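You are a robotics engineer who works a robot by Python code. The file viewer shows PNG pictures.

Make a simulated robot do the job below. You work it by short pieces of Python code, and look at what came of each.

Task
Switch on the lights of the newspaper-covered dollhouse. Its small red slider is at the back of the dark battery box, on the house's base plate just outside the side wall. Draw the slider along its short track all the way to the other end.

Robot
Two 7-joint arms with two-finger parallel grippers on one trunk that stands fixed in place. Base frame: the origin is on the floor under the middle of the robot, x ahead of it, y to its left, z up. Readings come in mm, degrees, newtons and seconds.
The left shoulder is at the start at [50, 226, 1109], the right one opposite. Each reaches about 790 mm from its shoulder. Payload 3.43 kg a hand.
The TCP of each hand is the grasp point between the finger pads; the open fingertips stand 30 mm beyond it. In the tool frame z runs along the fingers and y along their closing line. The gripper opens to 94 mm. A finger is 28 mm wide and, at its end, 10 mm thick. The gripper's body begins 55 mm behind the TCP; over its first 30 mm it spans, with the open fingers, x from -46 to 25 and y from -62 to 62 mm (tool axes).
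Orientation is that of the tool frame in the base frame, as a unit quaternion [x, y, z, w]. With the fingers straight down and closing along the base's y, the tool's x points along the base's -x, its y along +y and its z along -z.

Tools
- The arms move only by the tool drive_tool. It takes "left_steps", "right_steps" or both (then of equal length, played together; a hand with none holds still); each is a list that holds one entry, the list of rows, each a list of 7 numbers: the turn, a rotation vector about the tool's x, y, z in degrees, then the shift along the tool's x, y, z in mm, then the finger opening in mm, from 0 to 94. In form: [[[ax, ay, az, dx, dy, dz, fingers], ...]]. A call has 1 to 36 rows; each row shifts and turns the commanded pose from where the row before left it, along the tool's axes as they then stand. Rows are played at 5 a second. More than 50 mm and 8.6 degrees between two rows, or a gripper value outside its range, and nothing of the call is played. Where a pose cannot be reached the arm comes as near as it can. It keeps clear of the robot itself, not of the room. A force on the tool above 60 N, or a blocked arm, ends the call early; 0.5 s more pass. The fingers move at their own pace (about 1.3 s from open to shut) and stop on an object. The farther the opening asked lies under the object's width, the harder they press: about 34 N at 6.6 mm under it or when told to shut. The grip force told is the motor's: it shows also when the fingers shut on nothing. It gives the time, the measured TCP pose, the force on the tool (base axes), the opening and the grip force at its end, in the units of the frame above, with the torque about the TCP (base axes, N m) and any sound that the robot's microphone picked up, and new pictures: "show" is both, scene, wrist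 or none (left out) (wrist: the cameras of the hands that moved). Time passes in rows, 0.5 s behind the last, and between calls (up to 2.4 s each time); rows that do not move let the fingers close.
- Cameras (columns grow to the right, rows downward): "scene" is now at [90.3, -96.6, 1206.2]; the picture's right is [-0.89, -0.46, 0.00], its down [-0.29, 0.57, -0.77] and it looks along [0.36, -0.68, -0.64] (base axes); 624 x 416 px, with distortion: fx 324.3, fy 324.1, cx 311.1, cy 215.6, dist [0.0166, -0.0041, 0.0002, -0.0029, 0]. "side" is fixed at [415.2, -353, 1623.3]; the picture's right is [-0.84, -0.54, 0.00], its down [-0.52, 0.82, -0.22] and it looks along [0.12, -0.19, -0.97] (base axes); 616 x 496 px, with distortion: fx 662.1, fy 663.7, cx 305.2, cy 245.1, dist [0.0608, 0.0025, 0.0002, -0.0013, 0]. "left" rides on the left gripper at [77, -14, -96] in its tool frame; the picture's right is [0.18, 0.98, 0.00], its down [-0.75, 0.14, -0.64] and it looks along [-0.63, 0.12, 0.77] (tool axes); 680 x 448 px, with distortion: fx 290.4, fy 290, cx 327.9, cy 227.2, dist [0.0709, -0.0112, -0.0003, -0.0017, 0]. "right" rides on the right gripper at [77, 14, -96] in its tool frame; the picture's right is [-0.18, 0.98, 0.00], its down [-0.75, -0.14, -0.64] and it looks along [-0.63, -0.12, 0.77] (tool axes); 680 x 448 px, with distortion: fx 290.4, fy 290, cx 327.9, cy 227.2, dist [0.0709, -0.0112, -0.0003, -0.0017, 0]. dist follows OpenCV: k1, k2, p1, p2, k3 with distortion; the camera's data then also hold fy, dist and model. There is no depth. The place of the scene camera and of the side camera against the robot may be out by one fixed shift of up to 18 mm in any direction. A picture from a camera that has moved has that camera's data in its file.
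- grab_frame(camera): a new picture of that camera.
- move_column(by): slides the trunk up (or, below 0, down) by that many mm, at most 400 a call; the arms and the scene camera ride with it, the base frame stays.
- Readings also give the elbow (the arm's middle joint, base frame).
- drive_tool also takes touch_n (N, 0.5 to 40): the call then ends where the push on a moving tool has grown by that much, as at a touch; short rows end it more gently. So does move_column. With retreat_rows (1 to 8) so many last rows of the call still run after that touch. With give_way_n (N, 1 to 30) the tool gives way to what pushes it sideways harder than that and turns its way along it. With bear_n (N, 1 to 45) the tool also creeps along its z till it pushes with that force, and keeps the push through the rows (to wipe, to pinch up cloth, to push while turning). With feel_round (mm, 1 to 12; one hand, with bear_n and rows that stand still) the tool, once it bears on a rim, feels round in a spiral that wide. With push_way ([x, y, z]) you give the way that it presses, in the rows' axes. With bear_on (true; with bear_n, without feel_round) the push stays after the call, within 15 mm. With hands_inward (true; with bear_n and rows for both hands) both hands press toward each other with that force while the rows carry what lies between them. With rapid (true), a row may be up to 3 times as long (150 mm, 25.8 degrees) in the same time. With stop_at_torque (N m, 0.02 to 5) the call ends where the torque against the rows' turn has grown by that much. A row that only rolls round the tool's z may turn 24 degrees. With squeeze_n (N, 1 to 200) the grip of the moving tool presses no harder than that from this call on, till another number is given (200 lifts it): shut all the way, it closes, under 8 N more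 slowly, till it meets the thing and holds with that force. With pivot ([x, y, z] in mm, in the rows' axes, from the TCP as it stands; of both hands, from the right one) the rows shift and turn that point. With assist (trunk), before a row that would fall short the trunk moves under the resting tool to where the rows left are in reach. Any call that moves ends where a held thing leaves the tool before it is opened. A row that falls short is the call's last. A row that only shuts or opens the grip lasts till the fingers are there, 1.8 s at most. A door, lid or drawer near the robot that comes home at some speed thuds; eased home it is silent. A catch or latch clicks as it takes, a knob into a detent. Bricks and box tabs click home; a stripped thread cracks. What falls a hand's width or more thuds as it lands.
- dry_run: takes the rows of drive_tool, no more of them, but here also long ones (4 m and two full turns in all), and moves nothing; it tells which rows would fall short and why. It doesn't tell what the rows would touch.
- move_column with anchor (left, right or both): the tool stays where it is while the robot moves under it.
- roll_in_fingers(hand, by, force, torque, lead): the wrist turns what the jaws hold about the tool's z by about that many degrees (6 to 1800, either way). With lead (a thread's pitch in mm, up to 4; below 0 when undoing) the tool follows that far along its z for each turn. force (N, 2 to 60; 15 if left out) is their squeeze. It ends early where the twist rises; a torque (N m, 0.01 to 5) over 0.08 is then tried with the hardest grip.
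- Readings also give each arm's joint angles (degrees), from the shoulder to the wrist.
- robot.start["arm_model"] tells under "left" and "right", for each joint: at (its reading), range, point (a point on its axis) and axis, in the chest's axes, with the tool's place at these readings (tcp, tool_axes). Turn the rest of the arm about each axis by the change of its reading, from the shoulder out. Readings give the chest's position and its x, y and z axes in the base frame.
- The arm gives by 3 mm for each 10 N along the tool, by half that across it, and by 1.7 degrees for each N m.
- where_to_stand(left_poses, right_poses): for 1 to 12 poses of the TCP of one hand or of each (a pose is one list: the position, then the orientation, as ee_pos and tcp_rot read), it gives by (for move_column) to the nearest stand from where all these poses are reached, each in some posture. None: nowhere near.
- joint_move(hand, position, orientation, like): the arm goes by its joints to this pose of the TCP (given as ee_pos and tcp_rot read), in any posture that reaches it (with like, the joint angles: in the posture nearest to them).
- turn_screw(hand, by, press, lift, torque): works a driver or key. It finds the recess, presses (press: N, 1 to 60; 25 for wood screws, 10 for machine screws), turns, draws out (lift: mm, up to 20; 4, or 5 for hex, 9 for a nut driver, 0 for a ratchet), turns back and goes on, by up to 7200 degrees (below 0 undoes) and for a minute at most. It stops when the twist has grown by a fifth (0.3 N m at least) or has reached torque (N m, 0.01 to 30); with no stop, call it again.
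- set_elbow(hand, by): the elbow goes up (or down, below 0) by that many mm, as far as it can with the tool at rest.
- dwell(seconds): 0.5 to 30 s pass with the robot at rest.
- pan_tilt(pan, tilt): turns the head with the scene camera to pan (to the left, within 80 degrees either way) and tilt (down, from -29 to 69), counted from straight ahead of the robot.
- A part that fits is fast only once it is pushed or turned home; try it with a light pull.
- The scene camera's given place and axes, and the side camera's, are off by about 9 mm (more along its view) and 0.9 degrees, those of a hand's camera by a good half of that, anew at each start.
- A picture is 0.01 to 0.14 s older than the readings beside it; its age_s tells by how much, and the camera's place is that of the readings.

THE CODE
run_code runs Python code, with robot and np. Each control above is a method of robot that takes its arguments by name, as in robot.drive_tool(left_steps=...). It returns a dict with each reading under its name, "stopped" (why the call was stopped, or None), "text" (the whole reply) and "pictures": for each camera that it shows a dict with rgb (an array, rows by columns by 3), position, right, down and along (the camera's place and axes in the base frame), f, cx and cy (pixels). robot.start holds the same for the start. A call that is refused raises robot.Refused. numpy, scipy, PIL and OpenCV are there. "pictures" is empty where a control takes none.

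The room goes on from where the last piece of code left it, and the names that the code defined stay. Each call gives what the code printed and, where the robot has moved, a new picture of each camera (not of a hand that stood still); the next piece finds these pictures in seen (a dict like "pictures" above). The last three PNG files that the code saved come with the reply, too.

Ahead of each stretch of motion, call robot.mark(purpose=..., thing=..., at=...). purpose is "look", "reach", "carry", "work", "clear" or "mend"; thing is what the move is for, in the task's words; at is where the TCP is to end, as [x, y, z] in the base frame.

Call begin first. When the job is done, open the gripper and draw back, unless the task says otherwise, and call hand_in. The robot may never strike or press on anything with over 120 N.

Request:
begin()

```text
The code runs in /workdir/runs/start0.
t: 0.0
left_ee_pos: [474.5, -36.3, 974.2]
left_tcp_rot: [-0.001, 1.0, -0.001, 0.0]
left_force: [0.0, 0.0, 0.2]
left_ft_torque: [0.0, -0.04, 0.01]
left_opening: 93.9
left_finger_force: 0.2
left_joint angles: [89.5, 4.0, -78.4, 74.0, 86.3, -101.0, 69.6]
left_elbow: [351.8, 229.2, 1110.8]
right_ee_pos: [269.5, -388.7, 990.4]
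right_tcp_rot: [0.0, 1.0, 0.0, 0.0]
right_force: [0.0, 0.0, -0.2]
right_ft_torque: [-0.01, 0.01, -0.02]
right_opening: 94.1
right_finger_force: 0.1
right_joint angles: [17.8, 130.9, -24.8, 131.5, 120.0, -64.4, 19.1]
right_elbow: [7.1, -461.0, 1296.7]
trunk travel left (down, up): [-136.0, 130.0]
chest position: [-0.5, -0.2, 1109.6]
chest axes: [[1.0, 0.0002, 0.0], [-0.0002, 1.0, 0.0], [0.0, 0.0, 1.0]]
head pan, tilt: [-62.5, 39.7]
at 0 s; pictures: scene, right, left, side
```

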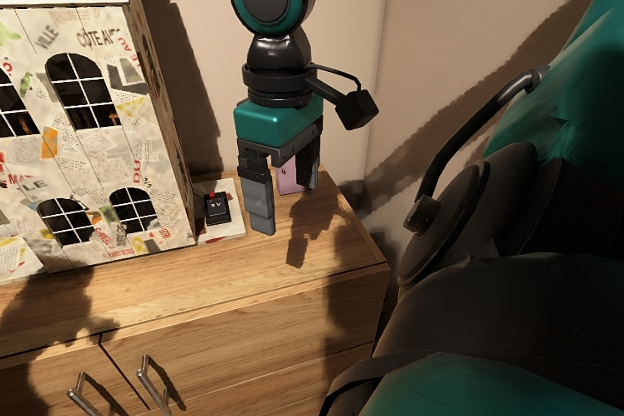

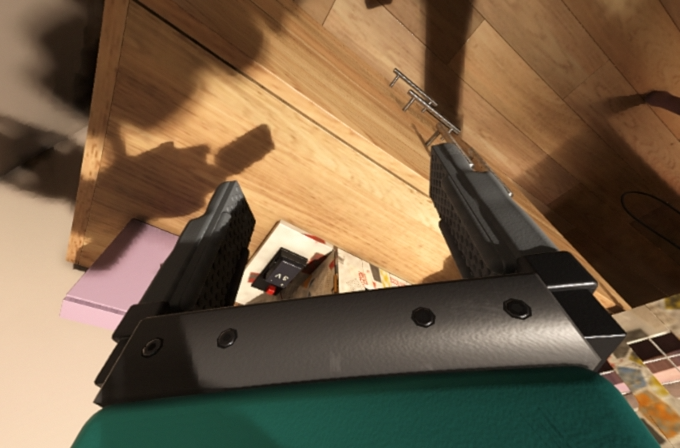

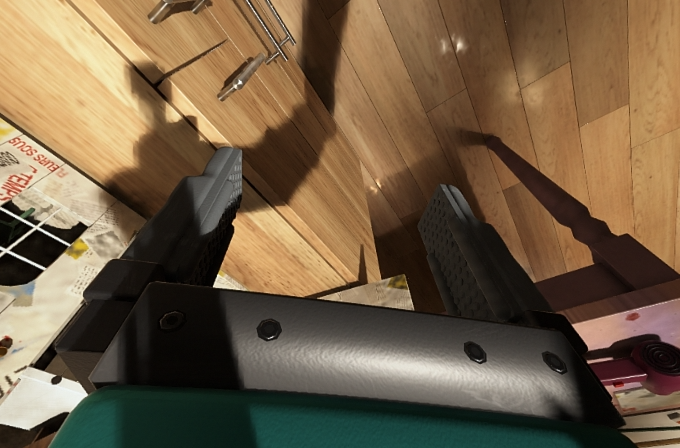

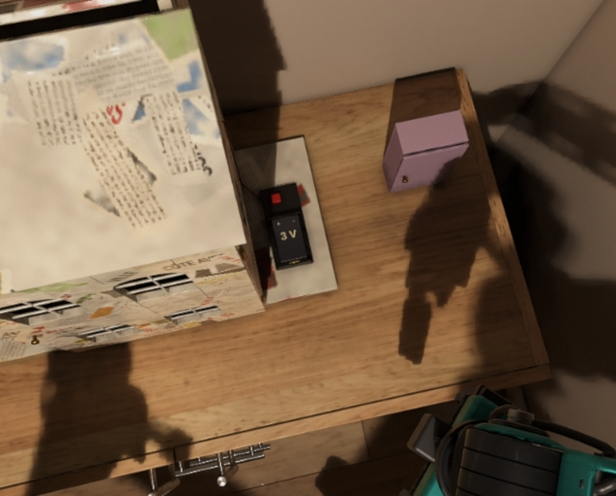

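```python
from PIL import Image
import cv2
S=robot.start
print(S.keys())
P=S['pictures']
for k,v in P.items():
    print(k,{a:(b if a!='rgb' else b.shape) for a,b in v.items()})
def crop(p,box,s,name):
    im=Image.fromarray(p['rgb']).crop(box)
    im=im.resize((im.width*s,im.height*s),Image.BICUBIC); im.save(name)
crop(P['side'],(230,150,350,310),7,'a.png')
crop(P['scene'],(170,160,270,260),9,'b.png')
crop(P['right'],(230,205,350,315),8,'c.png')
print(S['arm_model'])
```

```text
dict_keys(['stopped', 'text', 't', 'left_ee_pos', 'left_tcp_rot', 'left_force', 'left_ft_torque', 'left_opening', 'left_finger_force', 'left_joint angles', 'left_elbow', 'right_ee_pos', 'right_tcp_rot', 'right_force', 'right_ft_torque', 'right_opening', 'right_finger_force', 'right_joint angles', 'right_elbow', 'trunk travel left (down, up)', 'chest position', 'chest axes', 'head pan, tilt', 'pictures', 'arm_model'])
scene {'position': array([  90.3,  -96.6, 1206.2]), 'right': array([-0.8872, -0.4614,  0.    ]), 'down': array([-0.2946,  0.5665, -0.7696]), 'along': array([ 0.3551, -0.6828, -0.6385]), 'f': 324.3, 'cx': 311.1, 'cy': 215.6, 'fy': 324.1, 'dist': array([ 0.0166, -0.0041,  0.0002, -0.0029,  0.    ]), 'model': 'radial', 'age_s': 0.085, 'rgb': (416, 624, 3)}
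right {'position': array([ 191.5, -376.4, 1087.4]), 'right': array([ 1.847e-01,  9.828e-01, -7.000e-04]), 'down': array([ 0.753 , -0.1411,  0.6427]), 'along': array([ 0.6315, -0.1193, -0.7662]), 'f': 290.4, 'cx': 327.9, 'cy': 227.2, 'fy': 290.0, 'dist': array([ 0.0709, -0.0112, -0.0003, -0.0017,  0.    ]), 'model': 'radial', 'age_s': 0.079, 'rgb': (448, 680, 3)}
left {'position': array([ 397.2,  -49.5, 1072.1]), 'right': array([-1.843e-01,  9.829e-01,  3.000e-04]), 'down': array([0.7546, 0.1414, 0.6409]), 'along': array([ 0.6298,  0.1182, -0.7677]), 'f': 290.4, 'cx': 327.9, 'cy': 227.2, 'fy': 290.0, 'dist': array([ 0.0709, -0.0112, -0.0003, -0.0017,  0.    ]), 'model': 'radial', 'age_s': 0.064, 'rgb': (448, 680, 3)}
side {'position': array([ 415.2, -353. , 1623.3]), 'right': array([-0.8439, -0.5364,  0.    ]), 'down': array([-0.5228,  0.8225, -0.2238]), 'along': array([ 0.12  , -0.1888, -0.9746]), 'f': 662.1, 'cx': 305.2, 'cy': 245.1, 'fy': 663.7, 'dist': array([ 0.0608,  0.0025,  0.0002, -0.0013,  0.    ]), 'model': 'radial', 'age_s': 0.088, 'rgb': (496, 616, 3)}
{'left': {'at': [89.47, 3.98, -78.39, 73.97, 86.26, -100.98, 69.63], 'range': [[-66.0, 170.0], [-23.0, 147.0], [-147.0, 147.0], [2.0, 144.0], [-164.0, 164.0], [-115.0, 115.0], [-172.0, 172.0]], 'point': [[50.0, 161.2, 0.0], [50.0, 225.6, 0.0], [140.9, 231.9, -0.8], [354.5, 227.1, 1.2], [405.5, 147.3, 17.8], [474.0, -36.6, 55.9], [474.0, -36.6, 0.9]], 'axis': [[0.0, -1.0, 0.0], [0.0092, 0.0, 1.0], [-0.9975, -0.0694, 0.0092], [0.0049, -0.2007, -0.9796], [-0.3426, 0.92, -0.1902], [-0.9371, -0.349, 0.0002], [0.0002, -0.0001, 1.0]], 'slides': [False, False, False, False, False, False, False], 'tcp': [473.9, -36.6, -134.1], 'tool_axes': [[-1.0, -0.001, 0.0002], [-0.001, 1.0, 0.0001], [-0.0002, 0.0001, -1.0]]}, 'right':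 {'at': [17.84, 130.95, -24.82, 131.52, 120.02, -64.41, 19.05], 'range': [[-66.0, 170.0], [-23.0, 147.0], [-147.0, 147.0], [2.0, 144.0], [-164.0, 164.0], [-115.0, 115.0], [-172.0, 172.0]], 'point': [[50.0, -161.2, 0.0], [50.0, -225.6, 0.0], [31.7, -294.5, 56.9], [8.2, -460.6, 189.1], [98.2, -447.8, 157.5], [268.7, -388.9, 71.3], [268.7, -388.9, 16.3]], 'axis': [[0.0, -1.0, 0.0], [-0.9519, 0.0, -0.3063], [-0.2007, -0.7553, 0.6239], [0.1897, 0.5948, 0.7812], [0.8527, 0.2946, -0.4314], [0.3266, -0.9452, 0.0], [0.0005, 0.0002, -1.0]], 'slides': [False, False, False, False, False, False, False], 'tcp': [268.8, -388.9, -118.7], 'tool_axes': [[-1.0, -0.0002, -0.0005], [-0.0002, 1.0, 0.0002], [0.0005, 0.0002, -1.0]]}}
at 0 s; pictures: a.png, b.png, c.png
```

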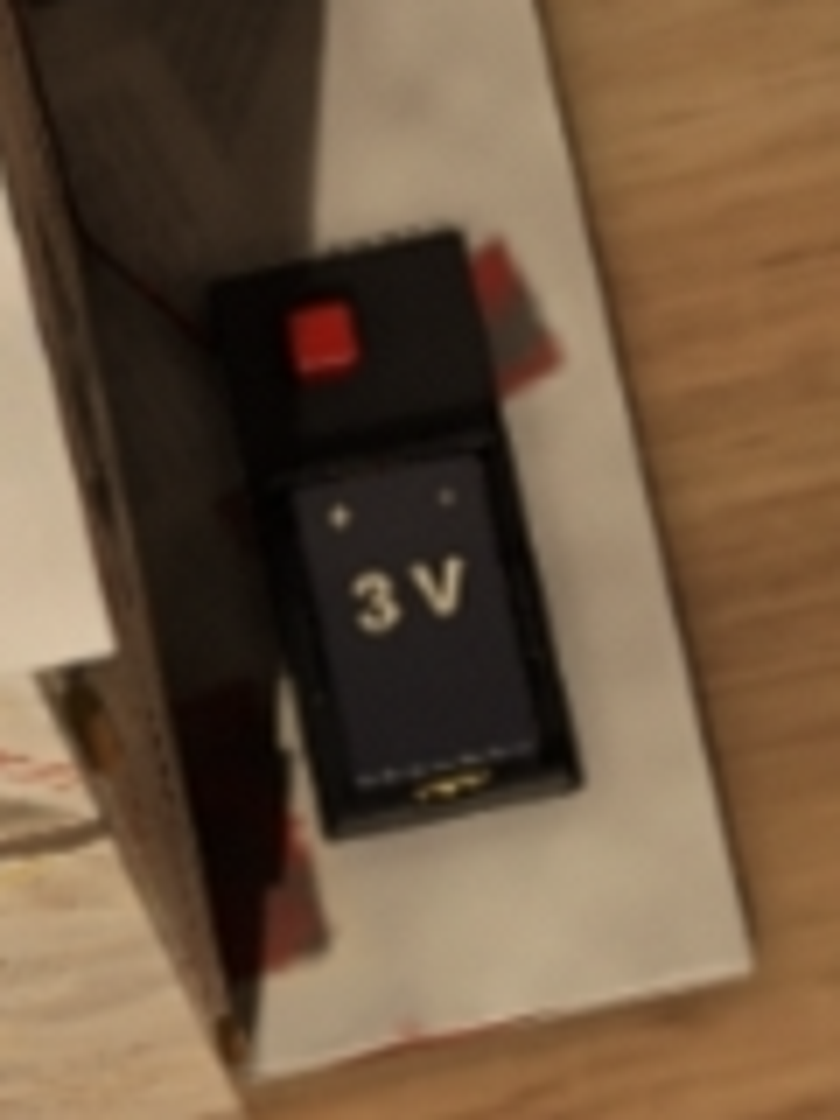

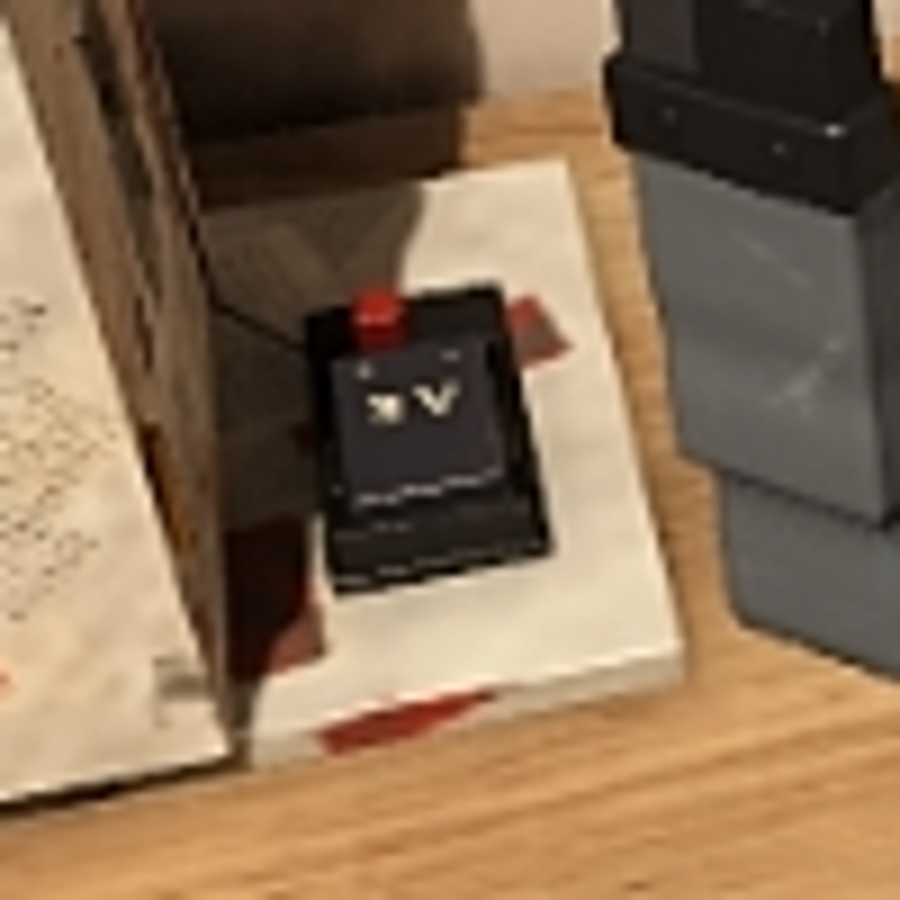

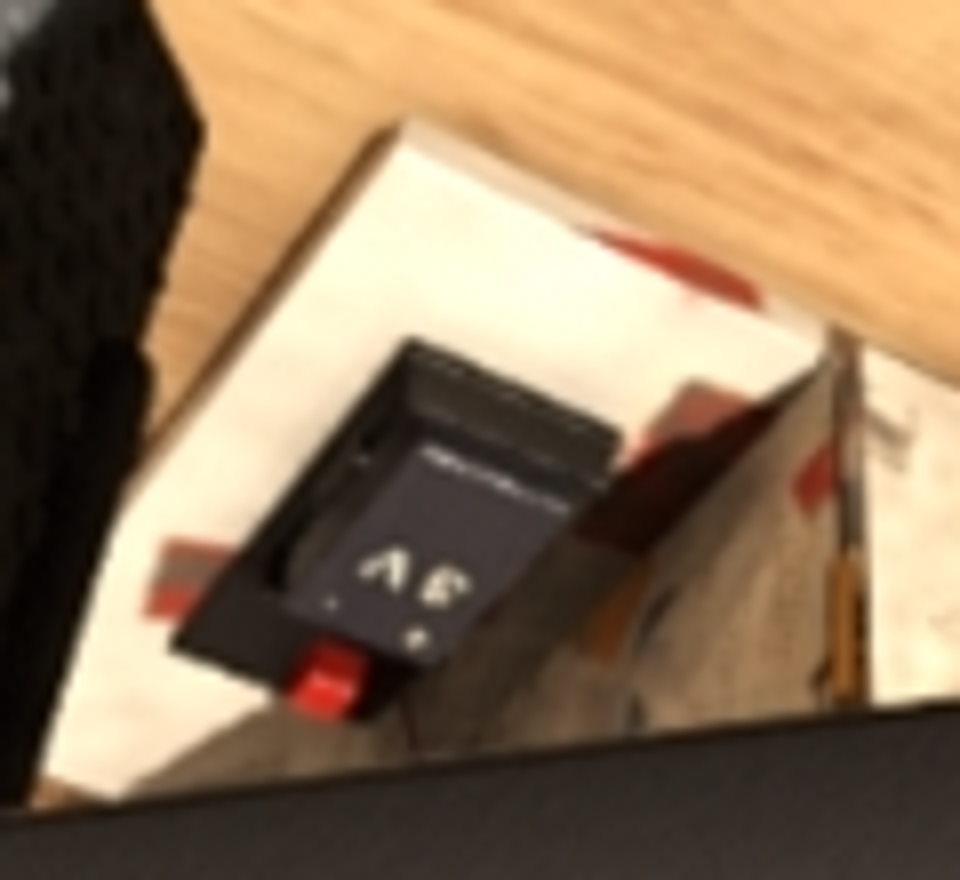

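```python
def avg(cam,n=8):
    fr=[robot.grab_frame(camera=cam) for _ in range(n)]
    ps=[f['pictures'][cam] for f in fr]
    p=dict(ps[-1]); p['rgbf']=np.mean([q['rgb'].astype(float) for q in ps],0); p['rgb']=p['rgbf'].round().astype(np.uint8)
    return p,fr[-1]
A={}
for c in ['side','scene','right']:
    A[c],f=avg(c,8)
print(f['text'])
def cropg(p,box,s,name,g=0.45,gain=1.0):
    a=p.get('rgbf',p['rgb'].astype(float))[box[1]:box[3],box[0]:box[2]]
    a=cv2.resize(a.astype(np.float32),None,fx=s,fy=s,interpolation=cv2.INTER_CUBIC)
    a=np.clip(a*gain/255,0,1)**g*255
    Image.fromarray(a.astype(np.uint8)).save(name)
cropg(A['side'],(245,170,325,280),10,'a.png',0.5,2.5)
cropg(A['scene'],(195,180,245,235),16,'b.png',0.5,2)
cropg(A['right'],(245,240,315,305),14,'c.png',0.5,2)
```

```text
taken
at 0 s; pictures: a.png, b.png, c.png
```

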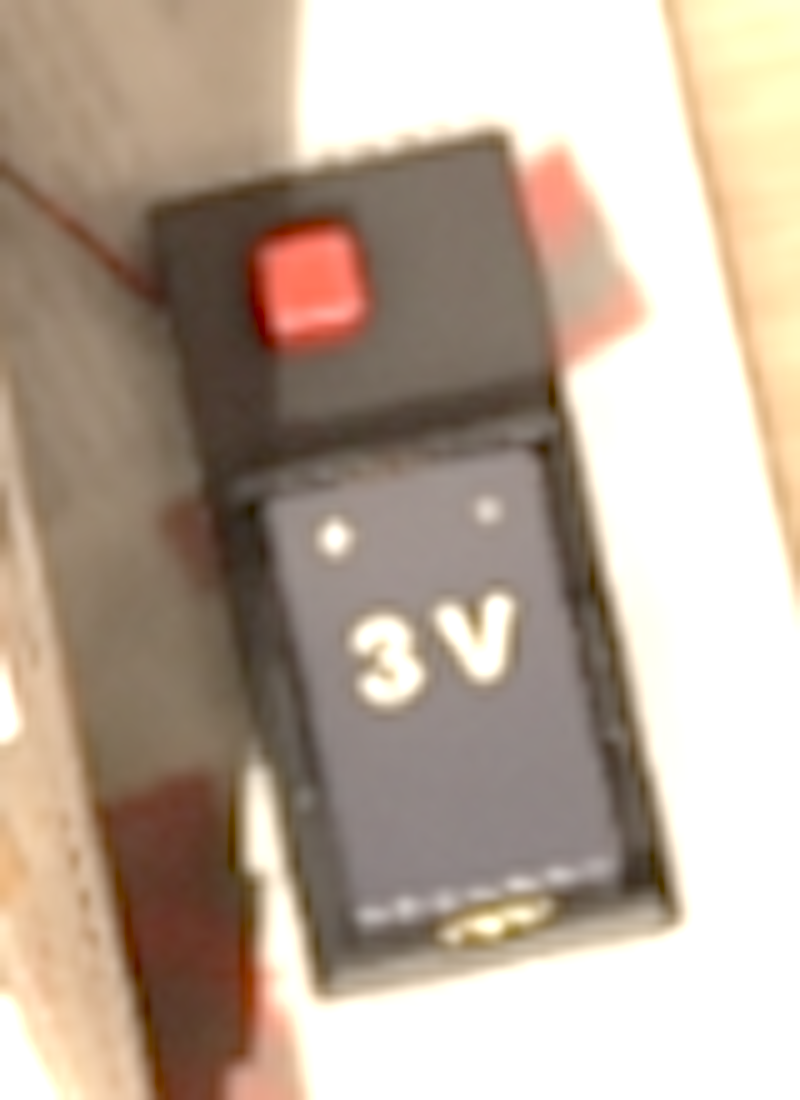

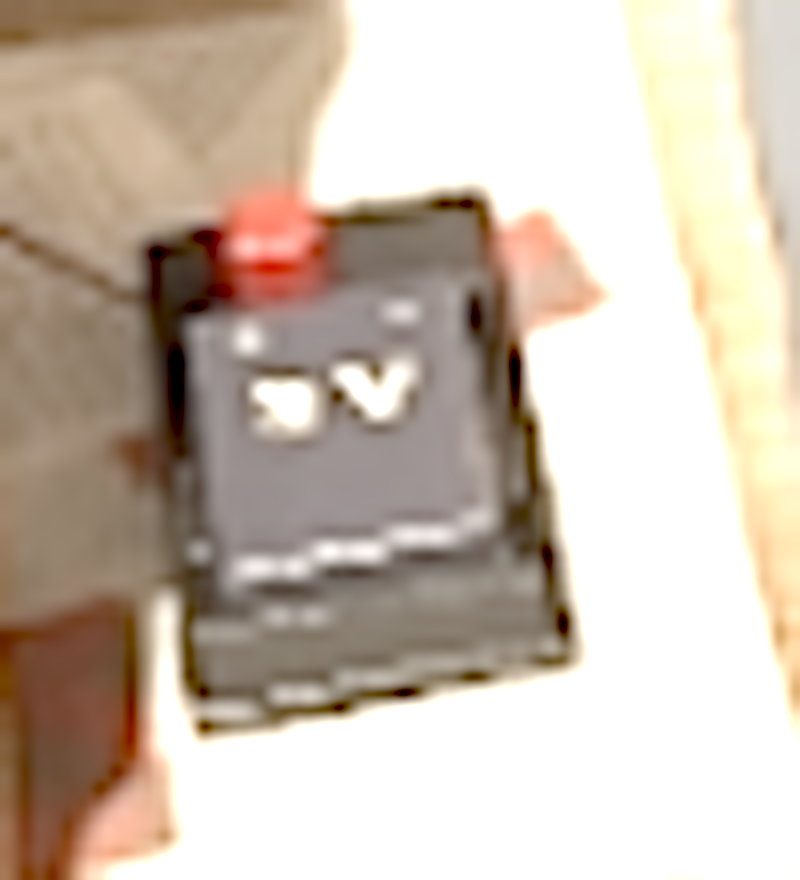

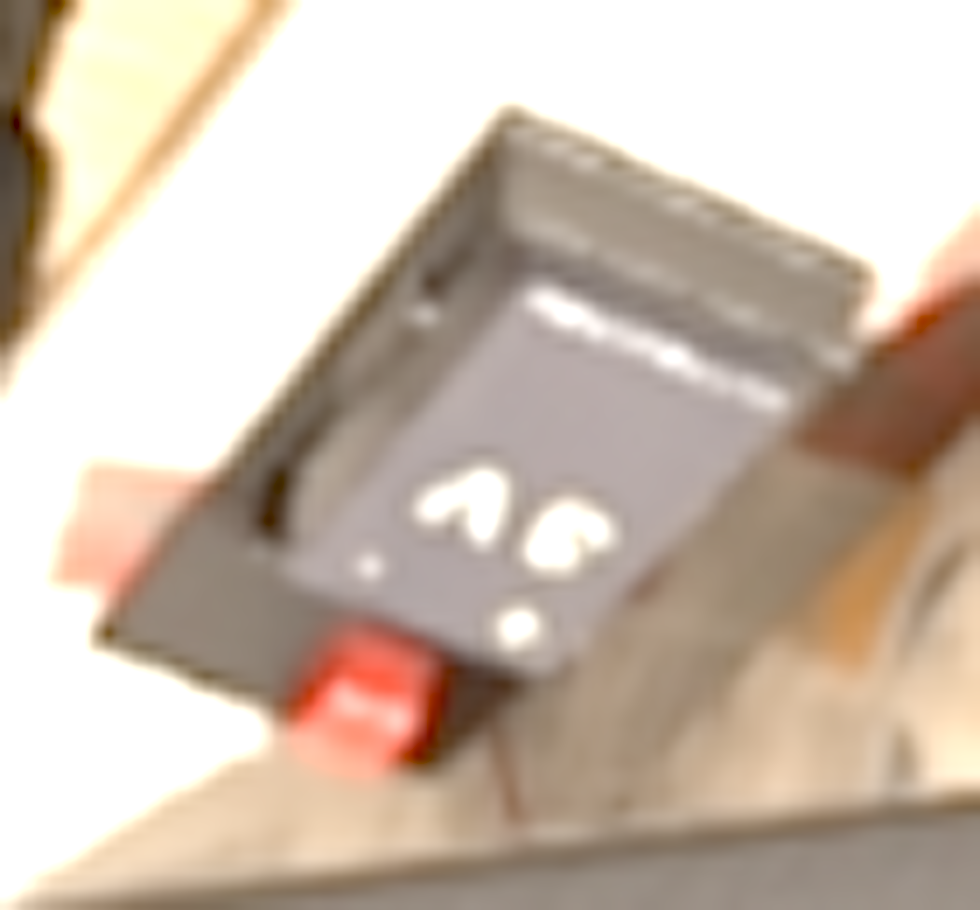

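```python
from scipy.spatial.transform import Rotation as Rot
from scipy.optimize import least_squares
def KD(p): return np.array([[p['f'],0,p['cx']],[0,p['fy'],p['cy']],[0,0,1.]]),np.array(p['dist'],float)
def Rc(p):
    M=np.stack([p['right'],p['down'],p['along']],1); u,s,vt=np.linalg.svd(M); return u@vt
def ray(p,uv):
    K,D=KD(p); n=cv2.undistortPoints(np.array([[uv]],float),K,D)[0,0]
    d=Rc(p)@np.array([n[0],n[1],1]); return np.array(p['position'],float),d/np.linalg.norm(d)
def proj(p,X):
    K,D=KD(p); X=np.atleast_2d(np.array(X,float)); Xc=(X-p['position'])@Rc(p)
    return cv2.projectPoints(Xc,np.zeros(3),np.zeros(3),K,D)[0][:,0]
def tri(obs):
    M=np.zeros((3,3));b=np.zeros(3);rs=[ray(p,uv) for p,uv in obs]
    for o,d in rs:
        Q=np.eye(3)-np.outer(d,d);M+=Q;b+=Q@o
    X=np.linalg.solve(M,b)
    return X,[round(float(np.linalg.norm(np.cross(X-o,d))),1) for o,d in rs]
def onz(p,uv,z):
    o,d=ray(p,uv);return o+d*(z-o[2])/d[2]
def c2(x0,y0,s): return lambda x,y:(x0+(x+.5)/s-.5,y0+(y+.5)/s-.5)
sa=c2(245,170,10);sb=c2(195,180,16);sc=c2(245,240,14)
ta=c2(230,150,7);tb=c2(170,160,9);tc=c2(230,205,8)
pts={
'knob':dict(side=sa(310,280),scene=sb(272,220),right=sc(352,730)),
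'plus':dict(side=sa(335,538),scene=sb(248,340),right=sc(517,626)),
'minus':dict(side=sa(487,510),scene=sb(400,312),right=sc(370,566)),
'three':dict(side=sa(386,660),scene=sb(285,403),right=sc(570,537)),
'V':dict(side=sa(478,638),scene=sb(377,388),right=sc(465,505)),
'plateFR':dict(side=ta(752,968),scene=tb(682,645),right=tc(405,143)),
'deckBR':dict(side=sa(507,130),scene=sb(485,190),right=sc(95,637)),
'boxFRbot':dict(side=sa(682,922),scene=sb(578,660),right=sc(510,103)),
'boxFLbot':dict(side=sa(320,998),scene=sb(198,738),right=sc(875,268)),
'patch':dict(side=ta(565,365),scene=tb(573,350),right=tc(162,540)),
'plateBR':dict(side=(303.5,136),scene=tb(565,160)),
}
for k,v in pts.items():
    X,r=tri([(A[c],uv) for c,uv in v.items()]); print(k,X.round(1),r)
    if 'right' in v:
        for c in ['side','scene']:
            X,r=tri([(A[c],v[c]),(A['right'],v['right'])]); print('     ',c,X.round(1),r)
cropg(A['side'],(0,0,616,496),2,'a.png',0.8,1)
cropg(A['scene'],(0,0,400,330),3,'b.png',0.8,1)
cropg(A['right'],(0,0,680,448),2,'c.png',0.8,1)
```

```text
knob [ 595.3 -556.1  751.3] [2.5, 6.2, 6.1]
      side [ 590.5 -556.   760.4] [1.6, 1.6]
      scene [ 621.6 -572.4  729.9] [3.8, 3.8]
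plus [ 571.8 -526.   757.3] [2.9, 6.6, 6.4]
      side [ 566.8 -526.3  767. ] [1.8, 1.8]
      scene [ 598.5 -541.4  734.9] [3.7, 3.7]
minus [ 556.3 -540.2  758.2] [2.7, 6.3, 6.2]
      side [ 551.6 -540.1  767.9] [1.6, 1.6]
      scene [ 581.7 -556.3  736.1] [3.7, 3.7]
three [ 556.5 -515.4  757.9] [2.7, 5.9, 5.8]
      side [ 552.1 -515.7  766.9] [1.5, 1.5]
      scene [ 579.1 -528.3  738.3] [3.3, 3.3]
V [ 547.8 -525.1  757.8] [2.7, 6.5, 6.8]
      side [ 543.  -525.2  768. ] [2.2, 2.2]
      scene [ 574.2 -541.5  734.3] [3.8, 3.8]
plateFR [ 459.1 -499.4  729.4] [2.4, 4.7, 5.3]
      side [ 455.7 -499.2  739.4] [1.8, 1.8]
      scene [ 476.  -511.5  708.8] [2.0, 2.0]
deckBR [ 587.  -591.8  737.2] [3.0, 6.3, 5.5]
      side [ 582.2 -591.2  746.6] [0.7, 0.7]
      scene [ 613.4 -609.9  714.5] [3.7, 3.7]
boxFRbot [ 506.4 -511.2  733.1] [2.9, 6.0, 6.2]
      side [ 502.  -511.1  743.9] [1.8, 1.8]
      scene [ 529.2 -525.8  709.3] [2.9, 2.9]
boxFLbot [ 543.2 -475.3  731.8] [3.4, 6.4, 6.3]
      side [ 538.1 -476.2  742.7] [1.7, 1.7]
      scene [ 566.7 -486.7  709.7] [3.1, 3.1]
patch [ 554.4 -581.7  734.1] [2.3, 6.8, 7.3]
      side [ 549.6 -580.7  745.4] [2.2, 2.2]
      scene [ 584.3 -604.4  705.9] [4.4, 4.4]
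plateBR [ 616.7 -658.   727. ] [4.2, 4.2]
at 0 s; pictures: a.png, b.png, c.png
```

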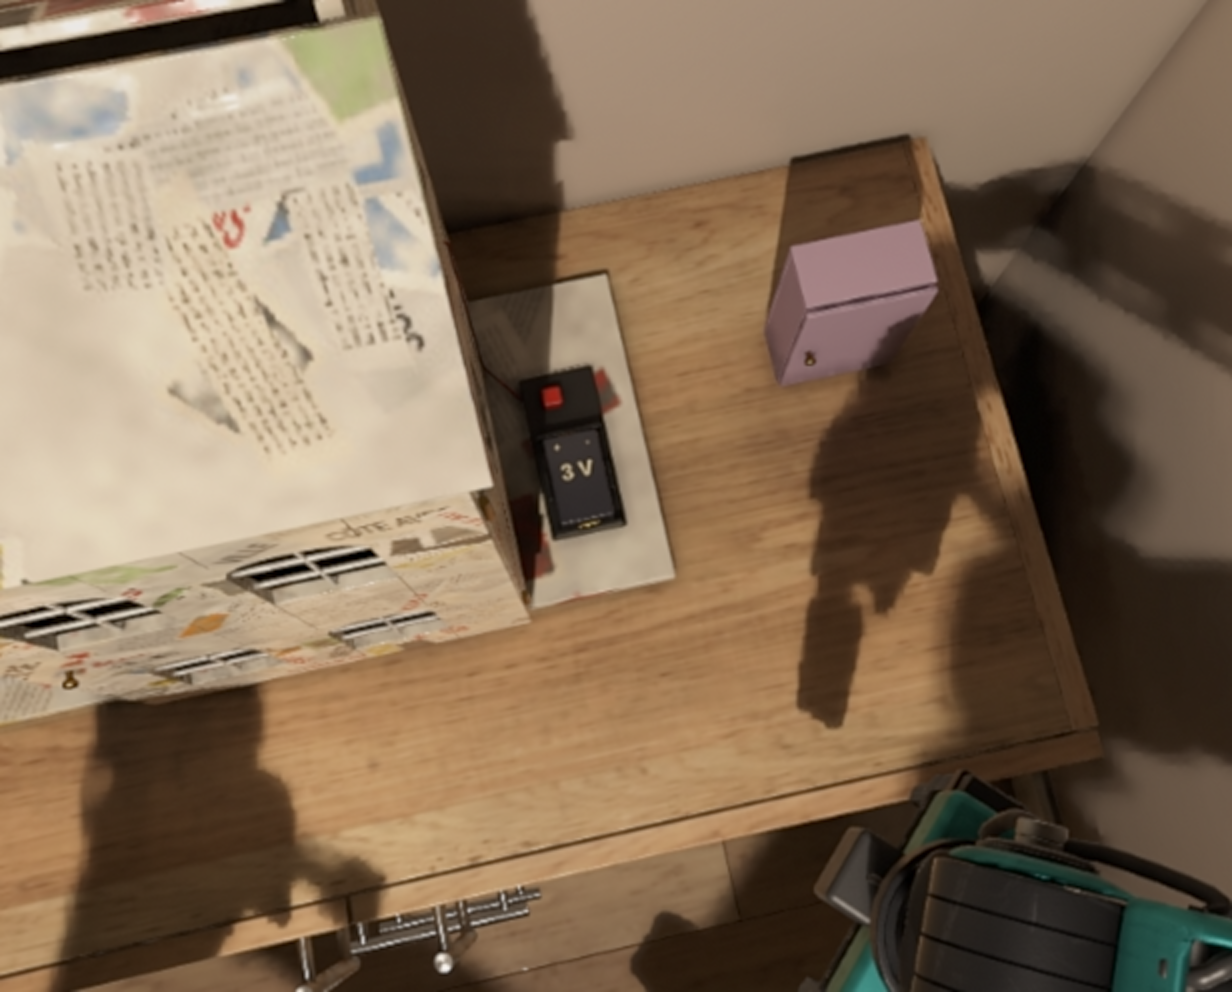

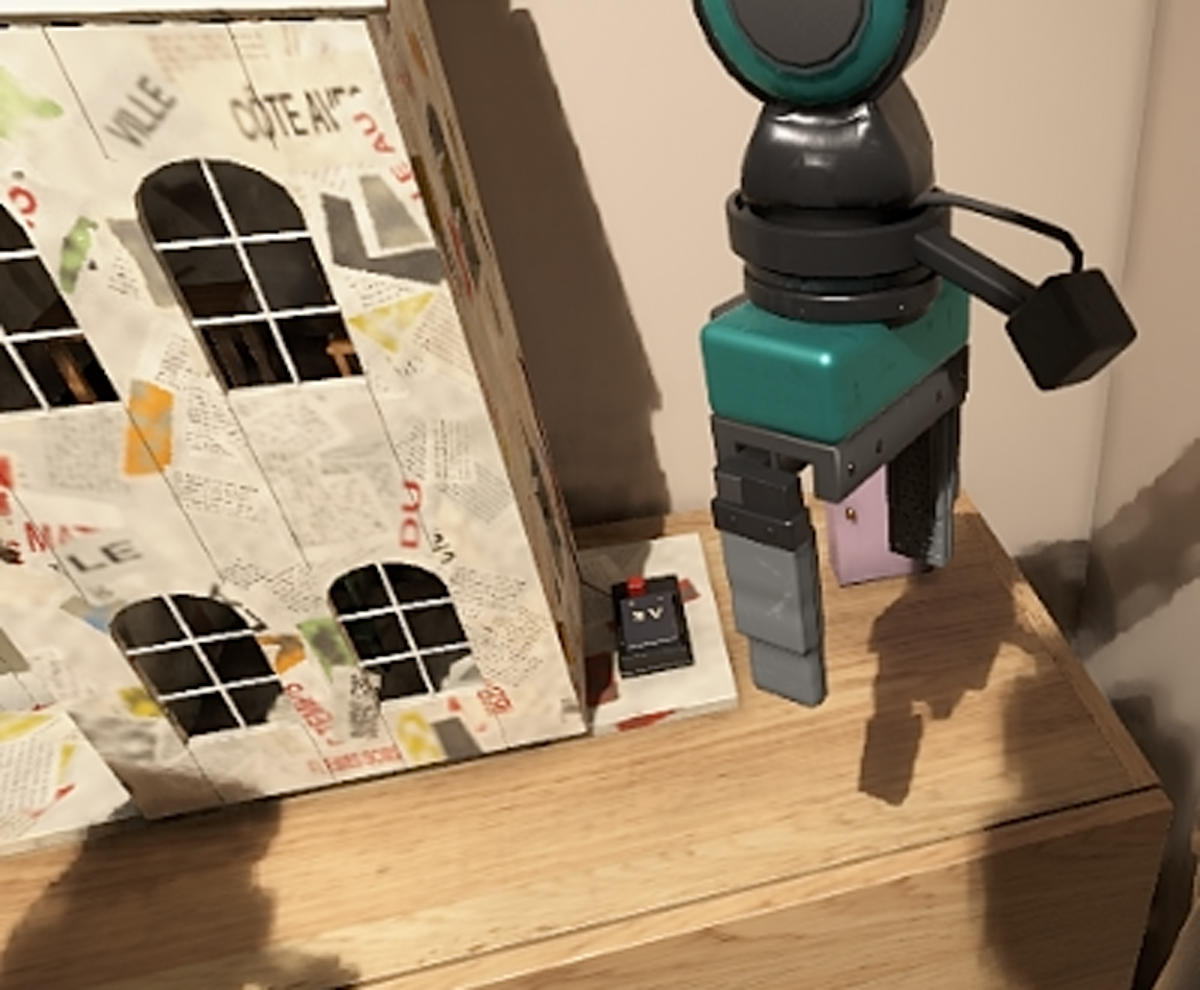

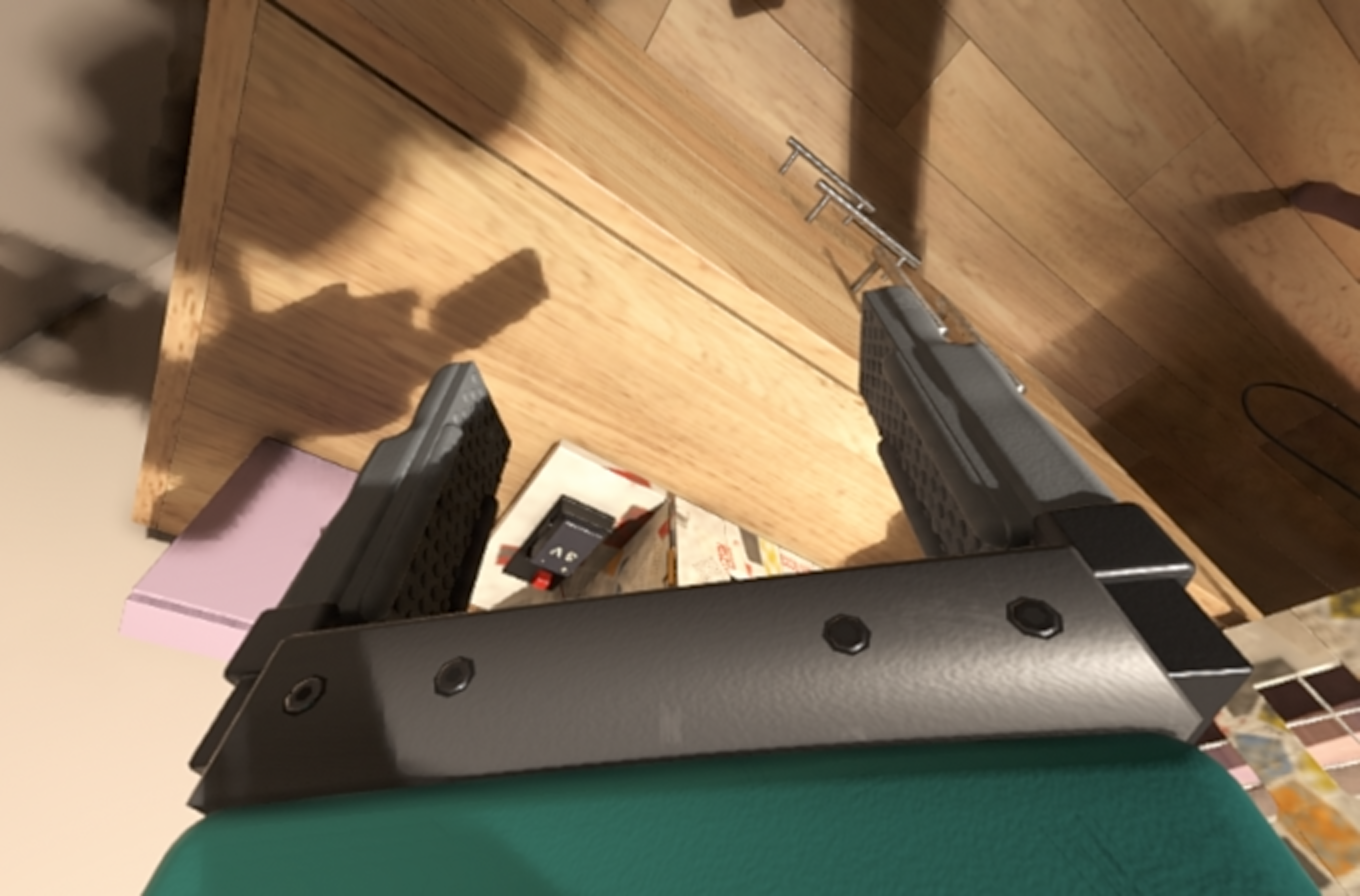

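```python
from PIL import ImageDraw
def tiles(lst,name,h=20,s=10,cols=4,g=0.7,gain=1.1):
    W=2*h*s; rows=(len(lst)+cols-1)//cols
    out=Image.new('RGB',(W*cols,W*rows))
    for i,(p,(u,v),lab) in enumerate(lst):
        a=p.get('rgbf',p['rgb']).astype(np.float32)
        M=np.array([[s,0,W/2-u*s],[0,s,W/2-v*s]],float)
        t=cv2.warpAffine(a,M,(W,W),flags=cv2.INTER_CUBIC)
        t=np.clip(t*gain/255,0,1)**g*255
        im=Image.fromarray(t.astype(np.uint8));d=ImageDraw.Draw(im)
        c=W/2
        for a0,a1 in((-16,-5),(5,16)):
            d.line([c+a0,c,c+a1,c],fill=(0,255,0));d.line([c,c+a0,c,c+a1],fill=(0,255,0))
        d.text((4,4),f'{lab} {u:.1f},{v:.1f}',fill=(0,255,255))
        out.paste(im,((i%cols)*W,(i//cols)*W))
    out.save(name)
L={
'sbFR':dict(side=(548,363),scene=(386,262)),
'sbBR':dict(side=(464,69),scene=(322,164),right=(67,260)),
'wFLb':dict(side=(390.5,192),scene=(280,195)),
'wknob':dict(side=(405,179),scene=(283.5,171)),
'wTFR':dict(side=(468,142),right=(63,298.5)),
'wTBR':dict(side=(460,111),right=(60,315)),
'hFRb':dict(side=(264,311),scene=(195,244),right=(337.5,248)),
'hFRt':dict(side=(235,247.5),scene=(121.5,6)),
'eave':dict(side=(246,243.5),scene=(129,2)),
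'orange':dict(side=(101,312),scene=(49.5,142.5)),
'gapR':dict(side=(537,364.5),scene=(379,262.5),right=(130,0)),
}
lst=[(A[c],uv,k+' '+c) for k,v in L.items() for c,uv in v.items()]
tiles(lst[:12],'a.png');tiles(lst[12:24],'b.png')
cropg(A['scene'],(225,70,385,245),7,'c.png',0.6,1.3)
```

```text
at 0 s; pictures: a.png, b.png, c.png
```

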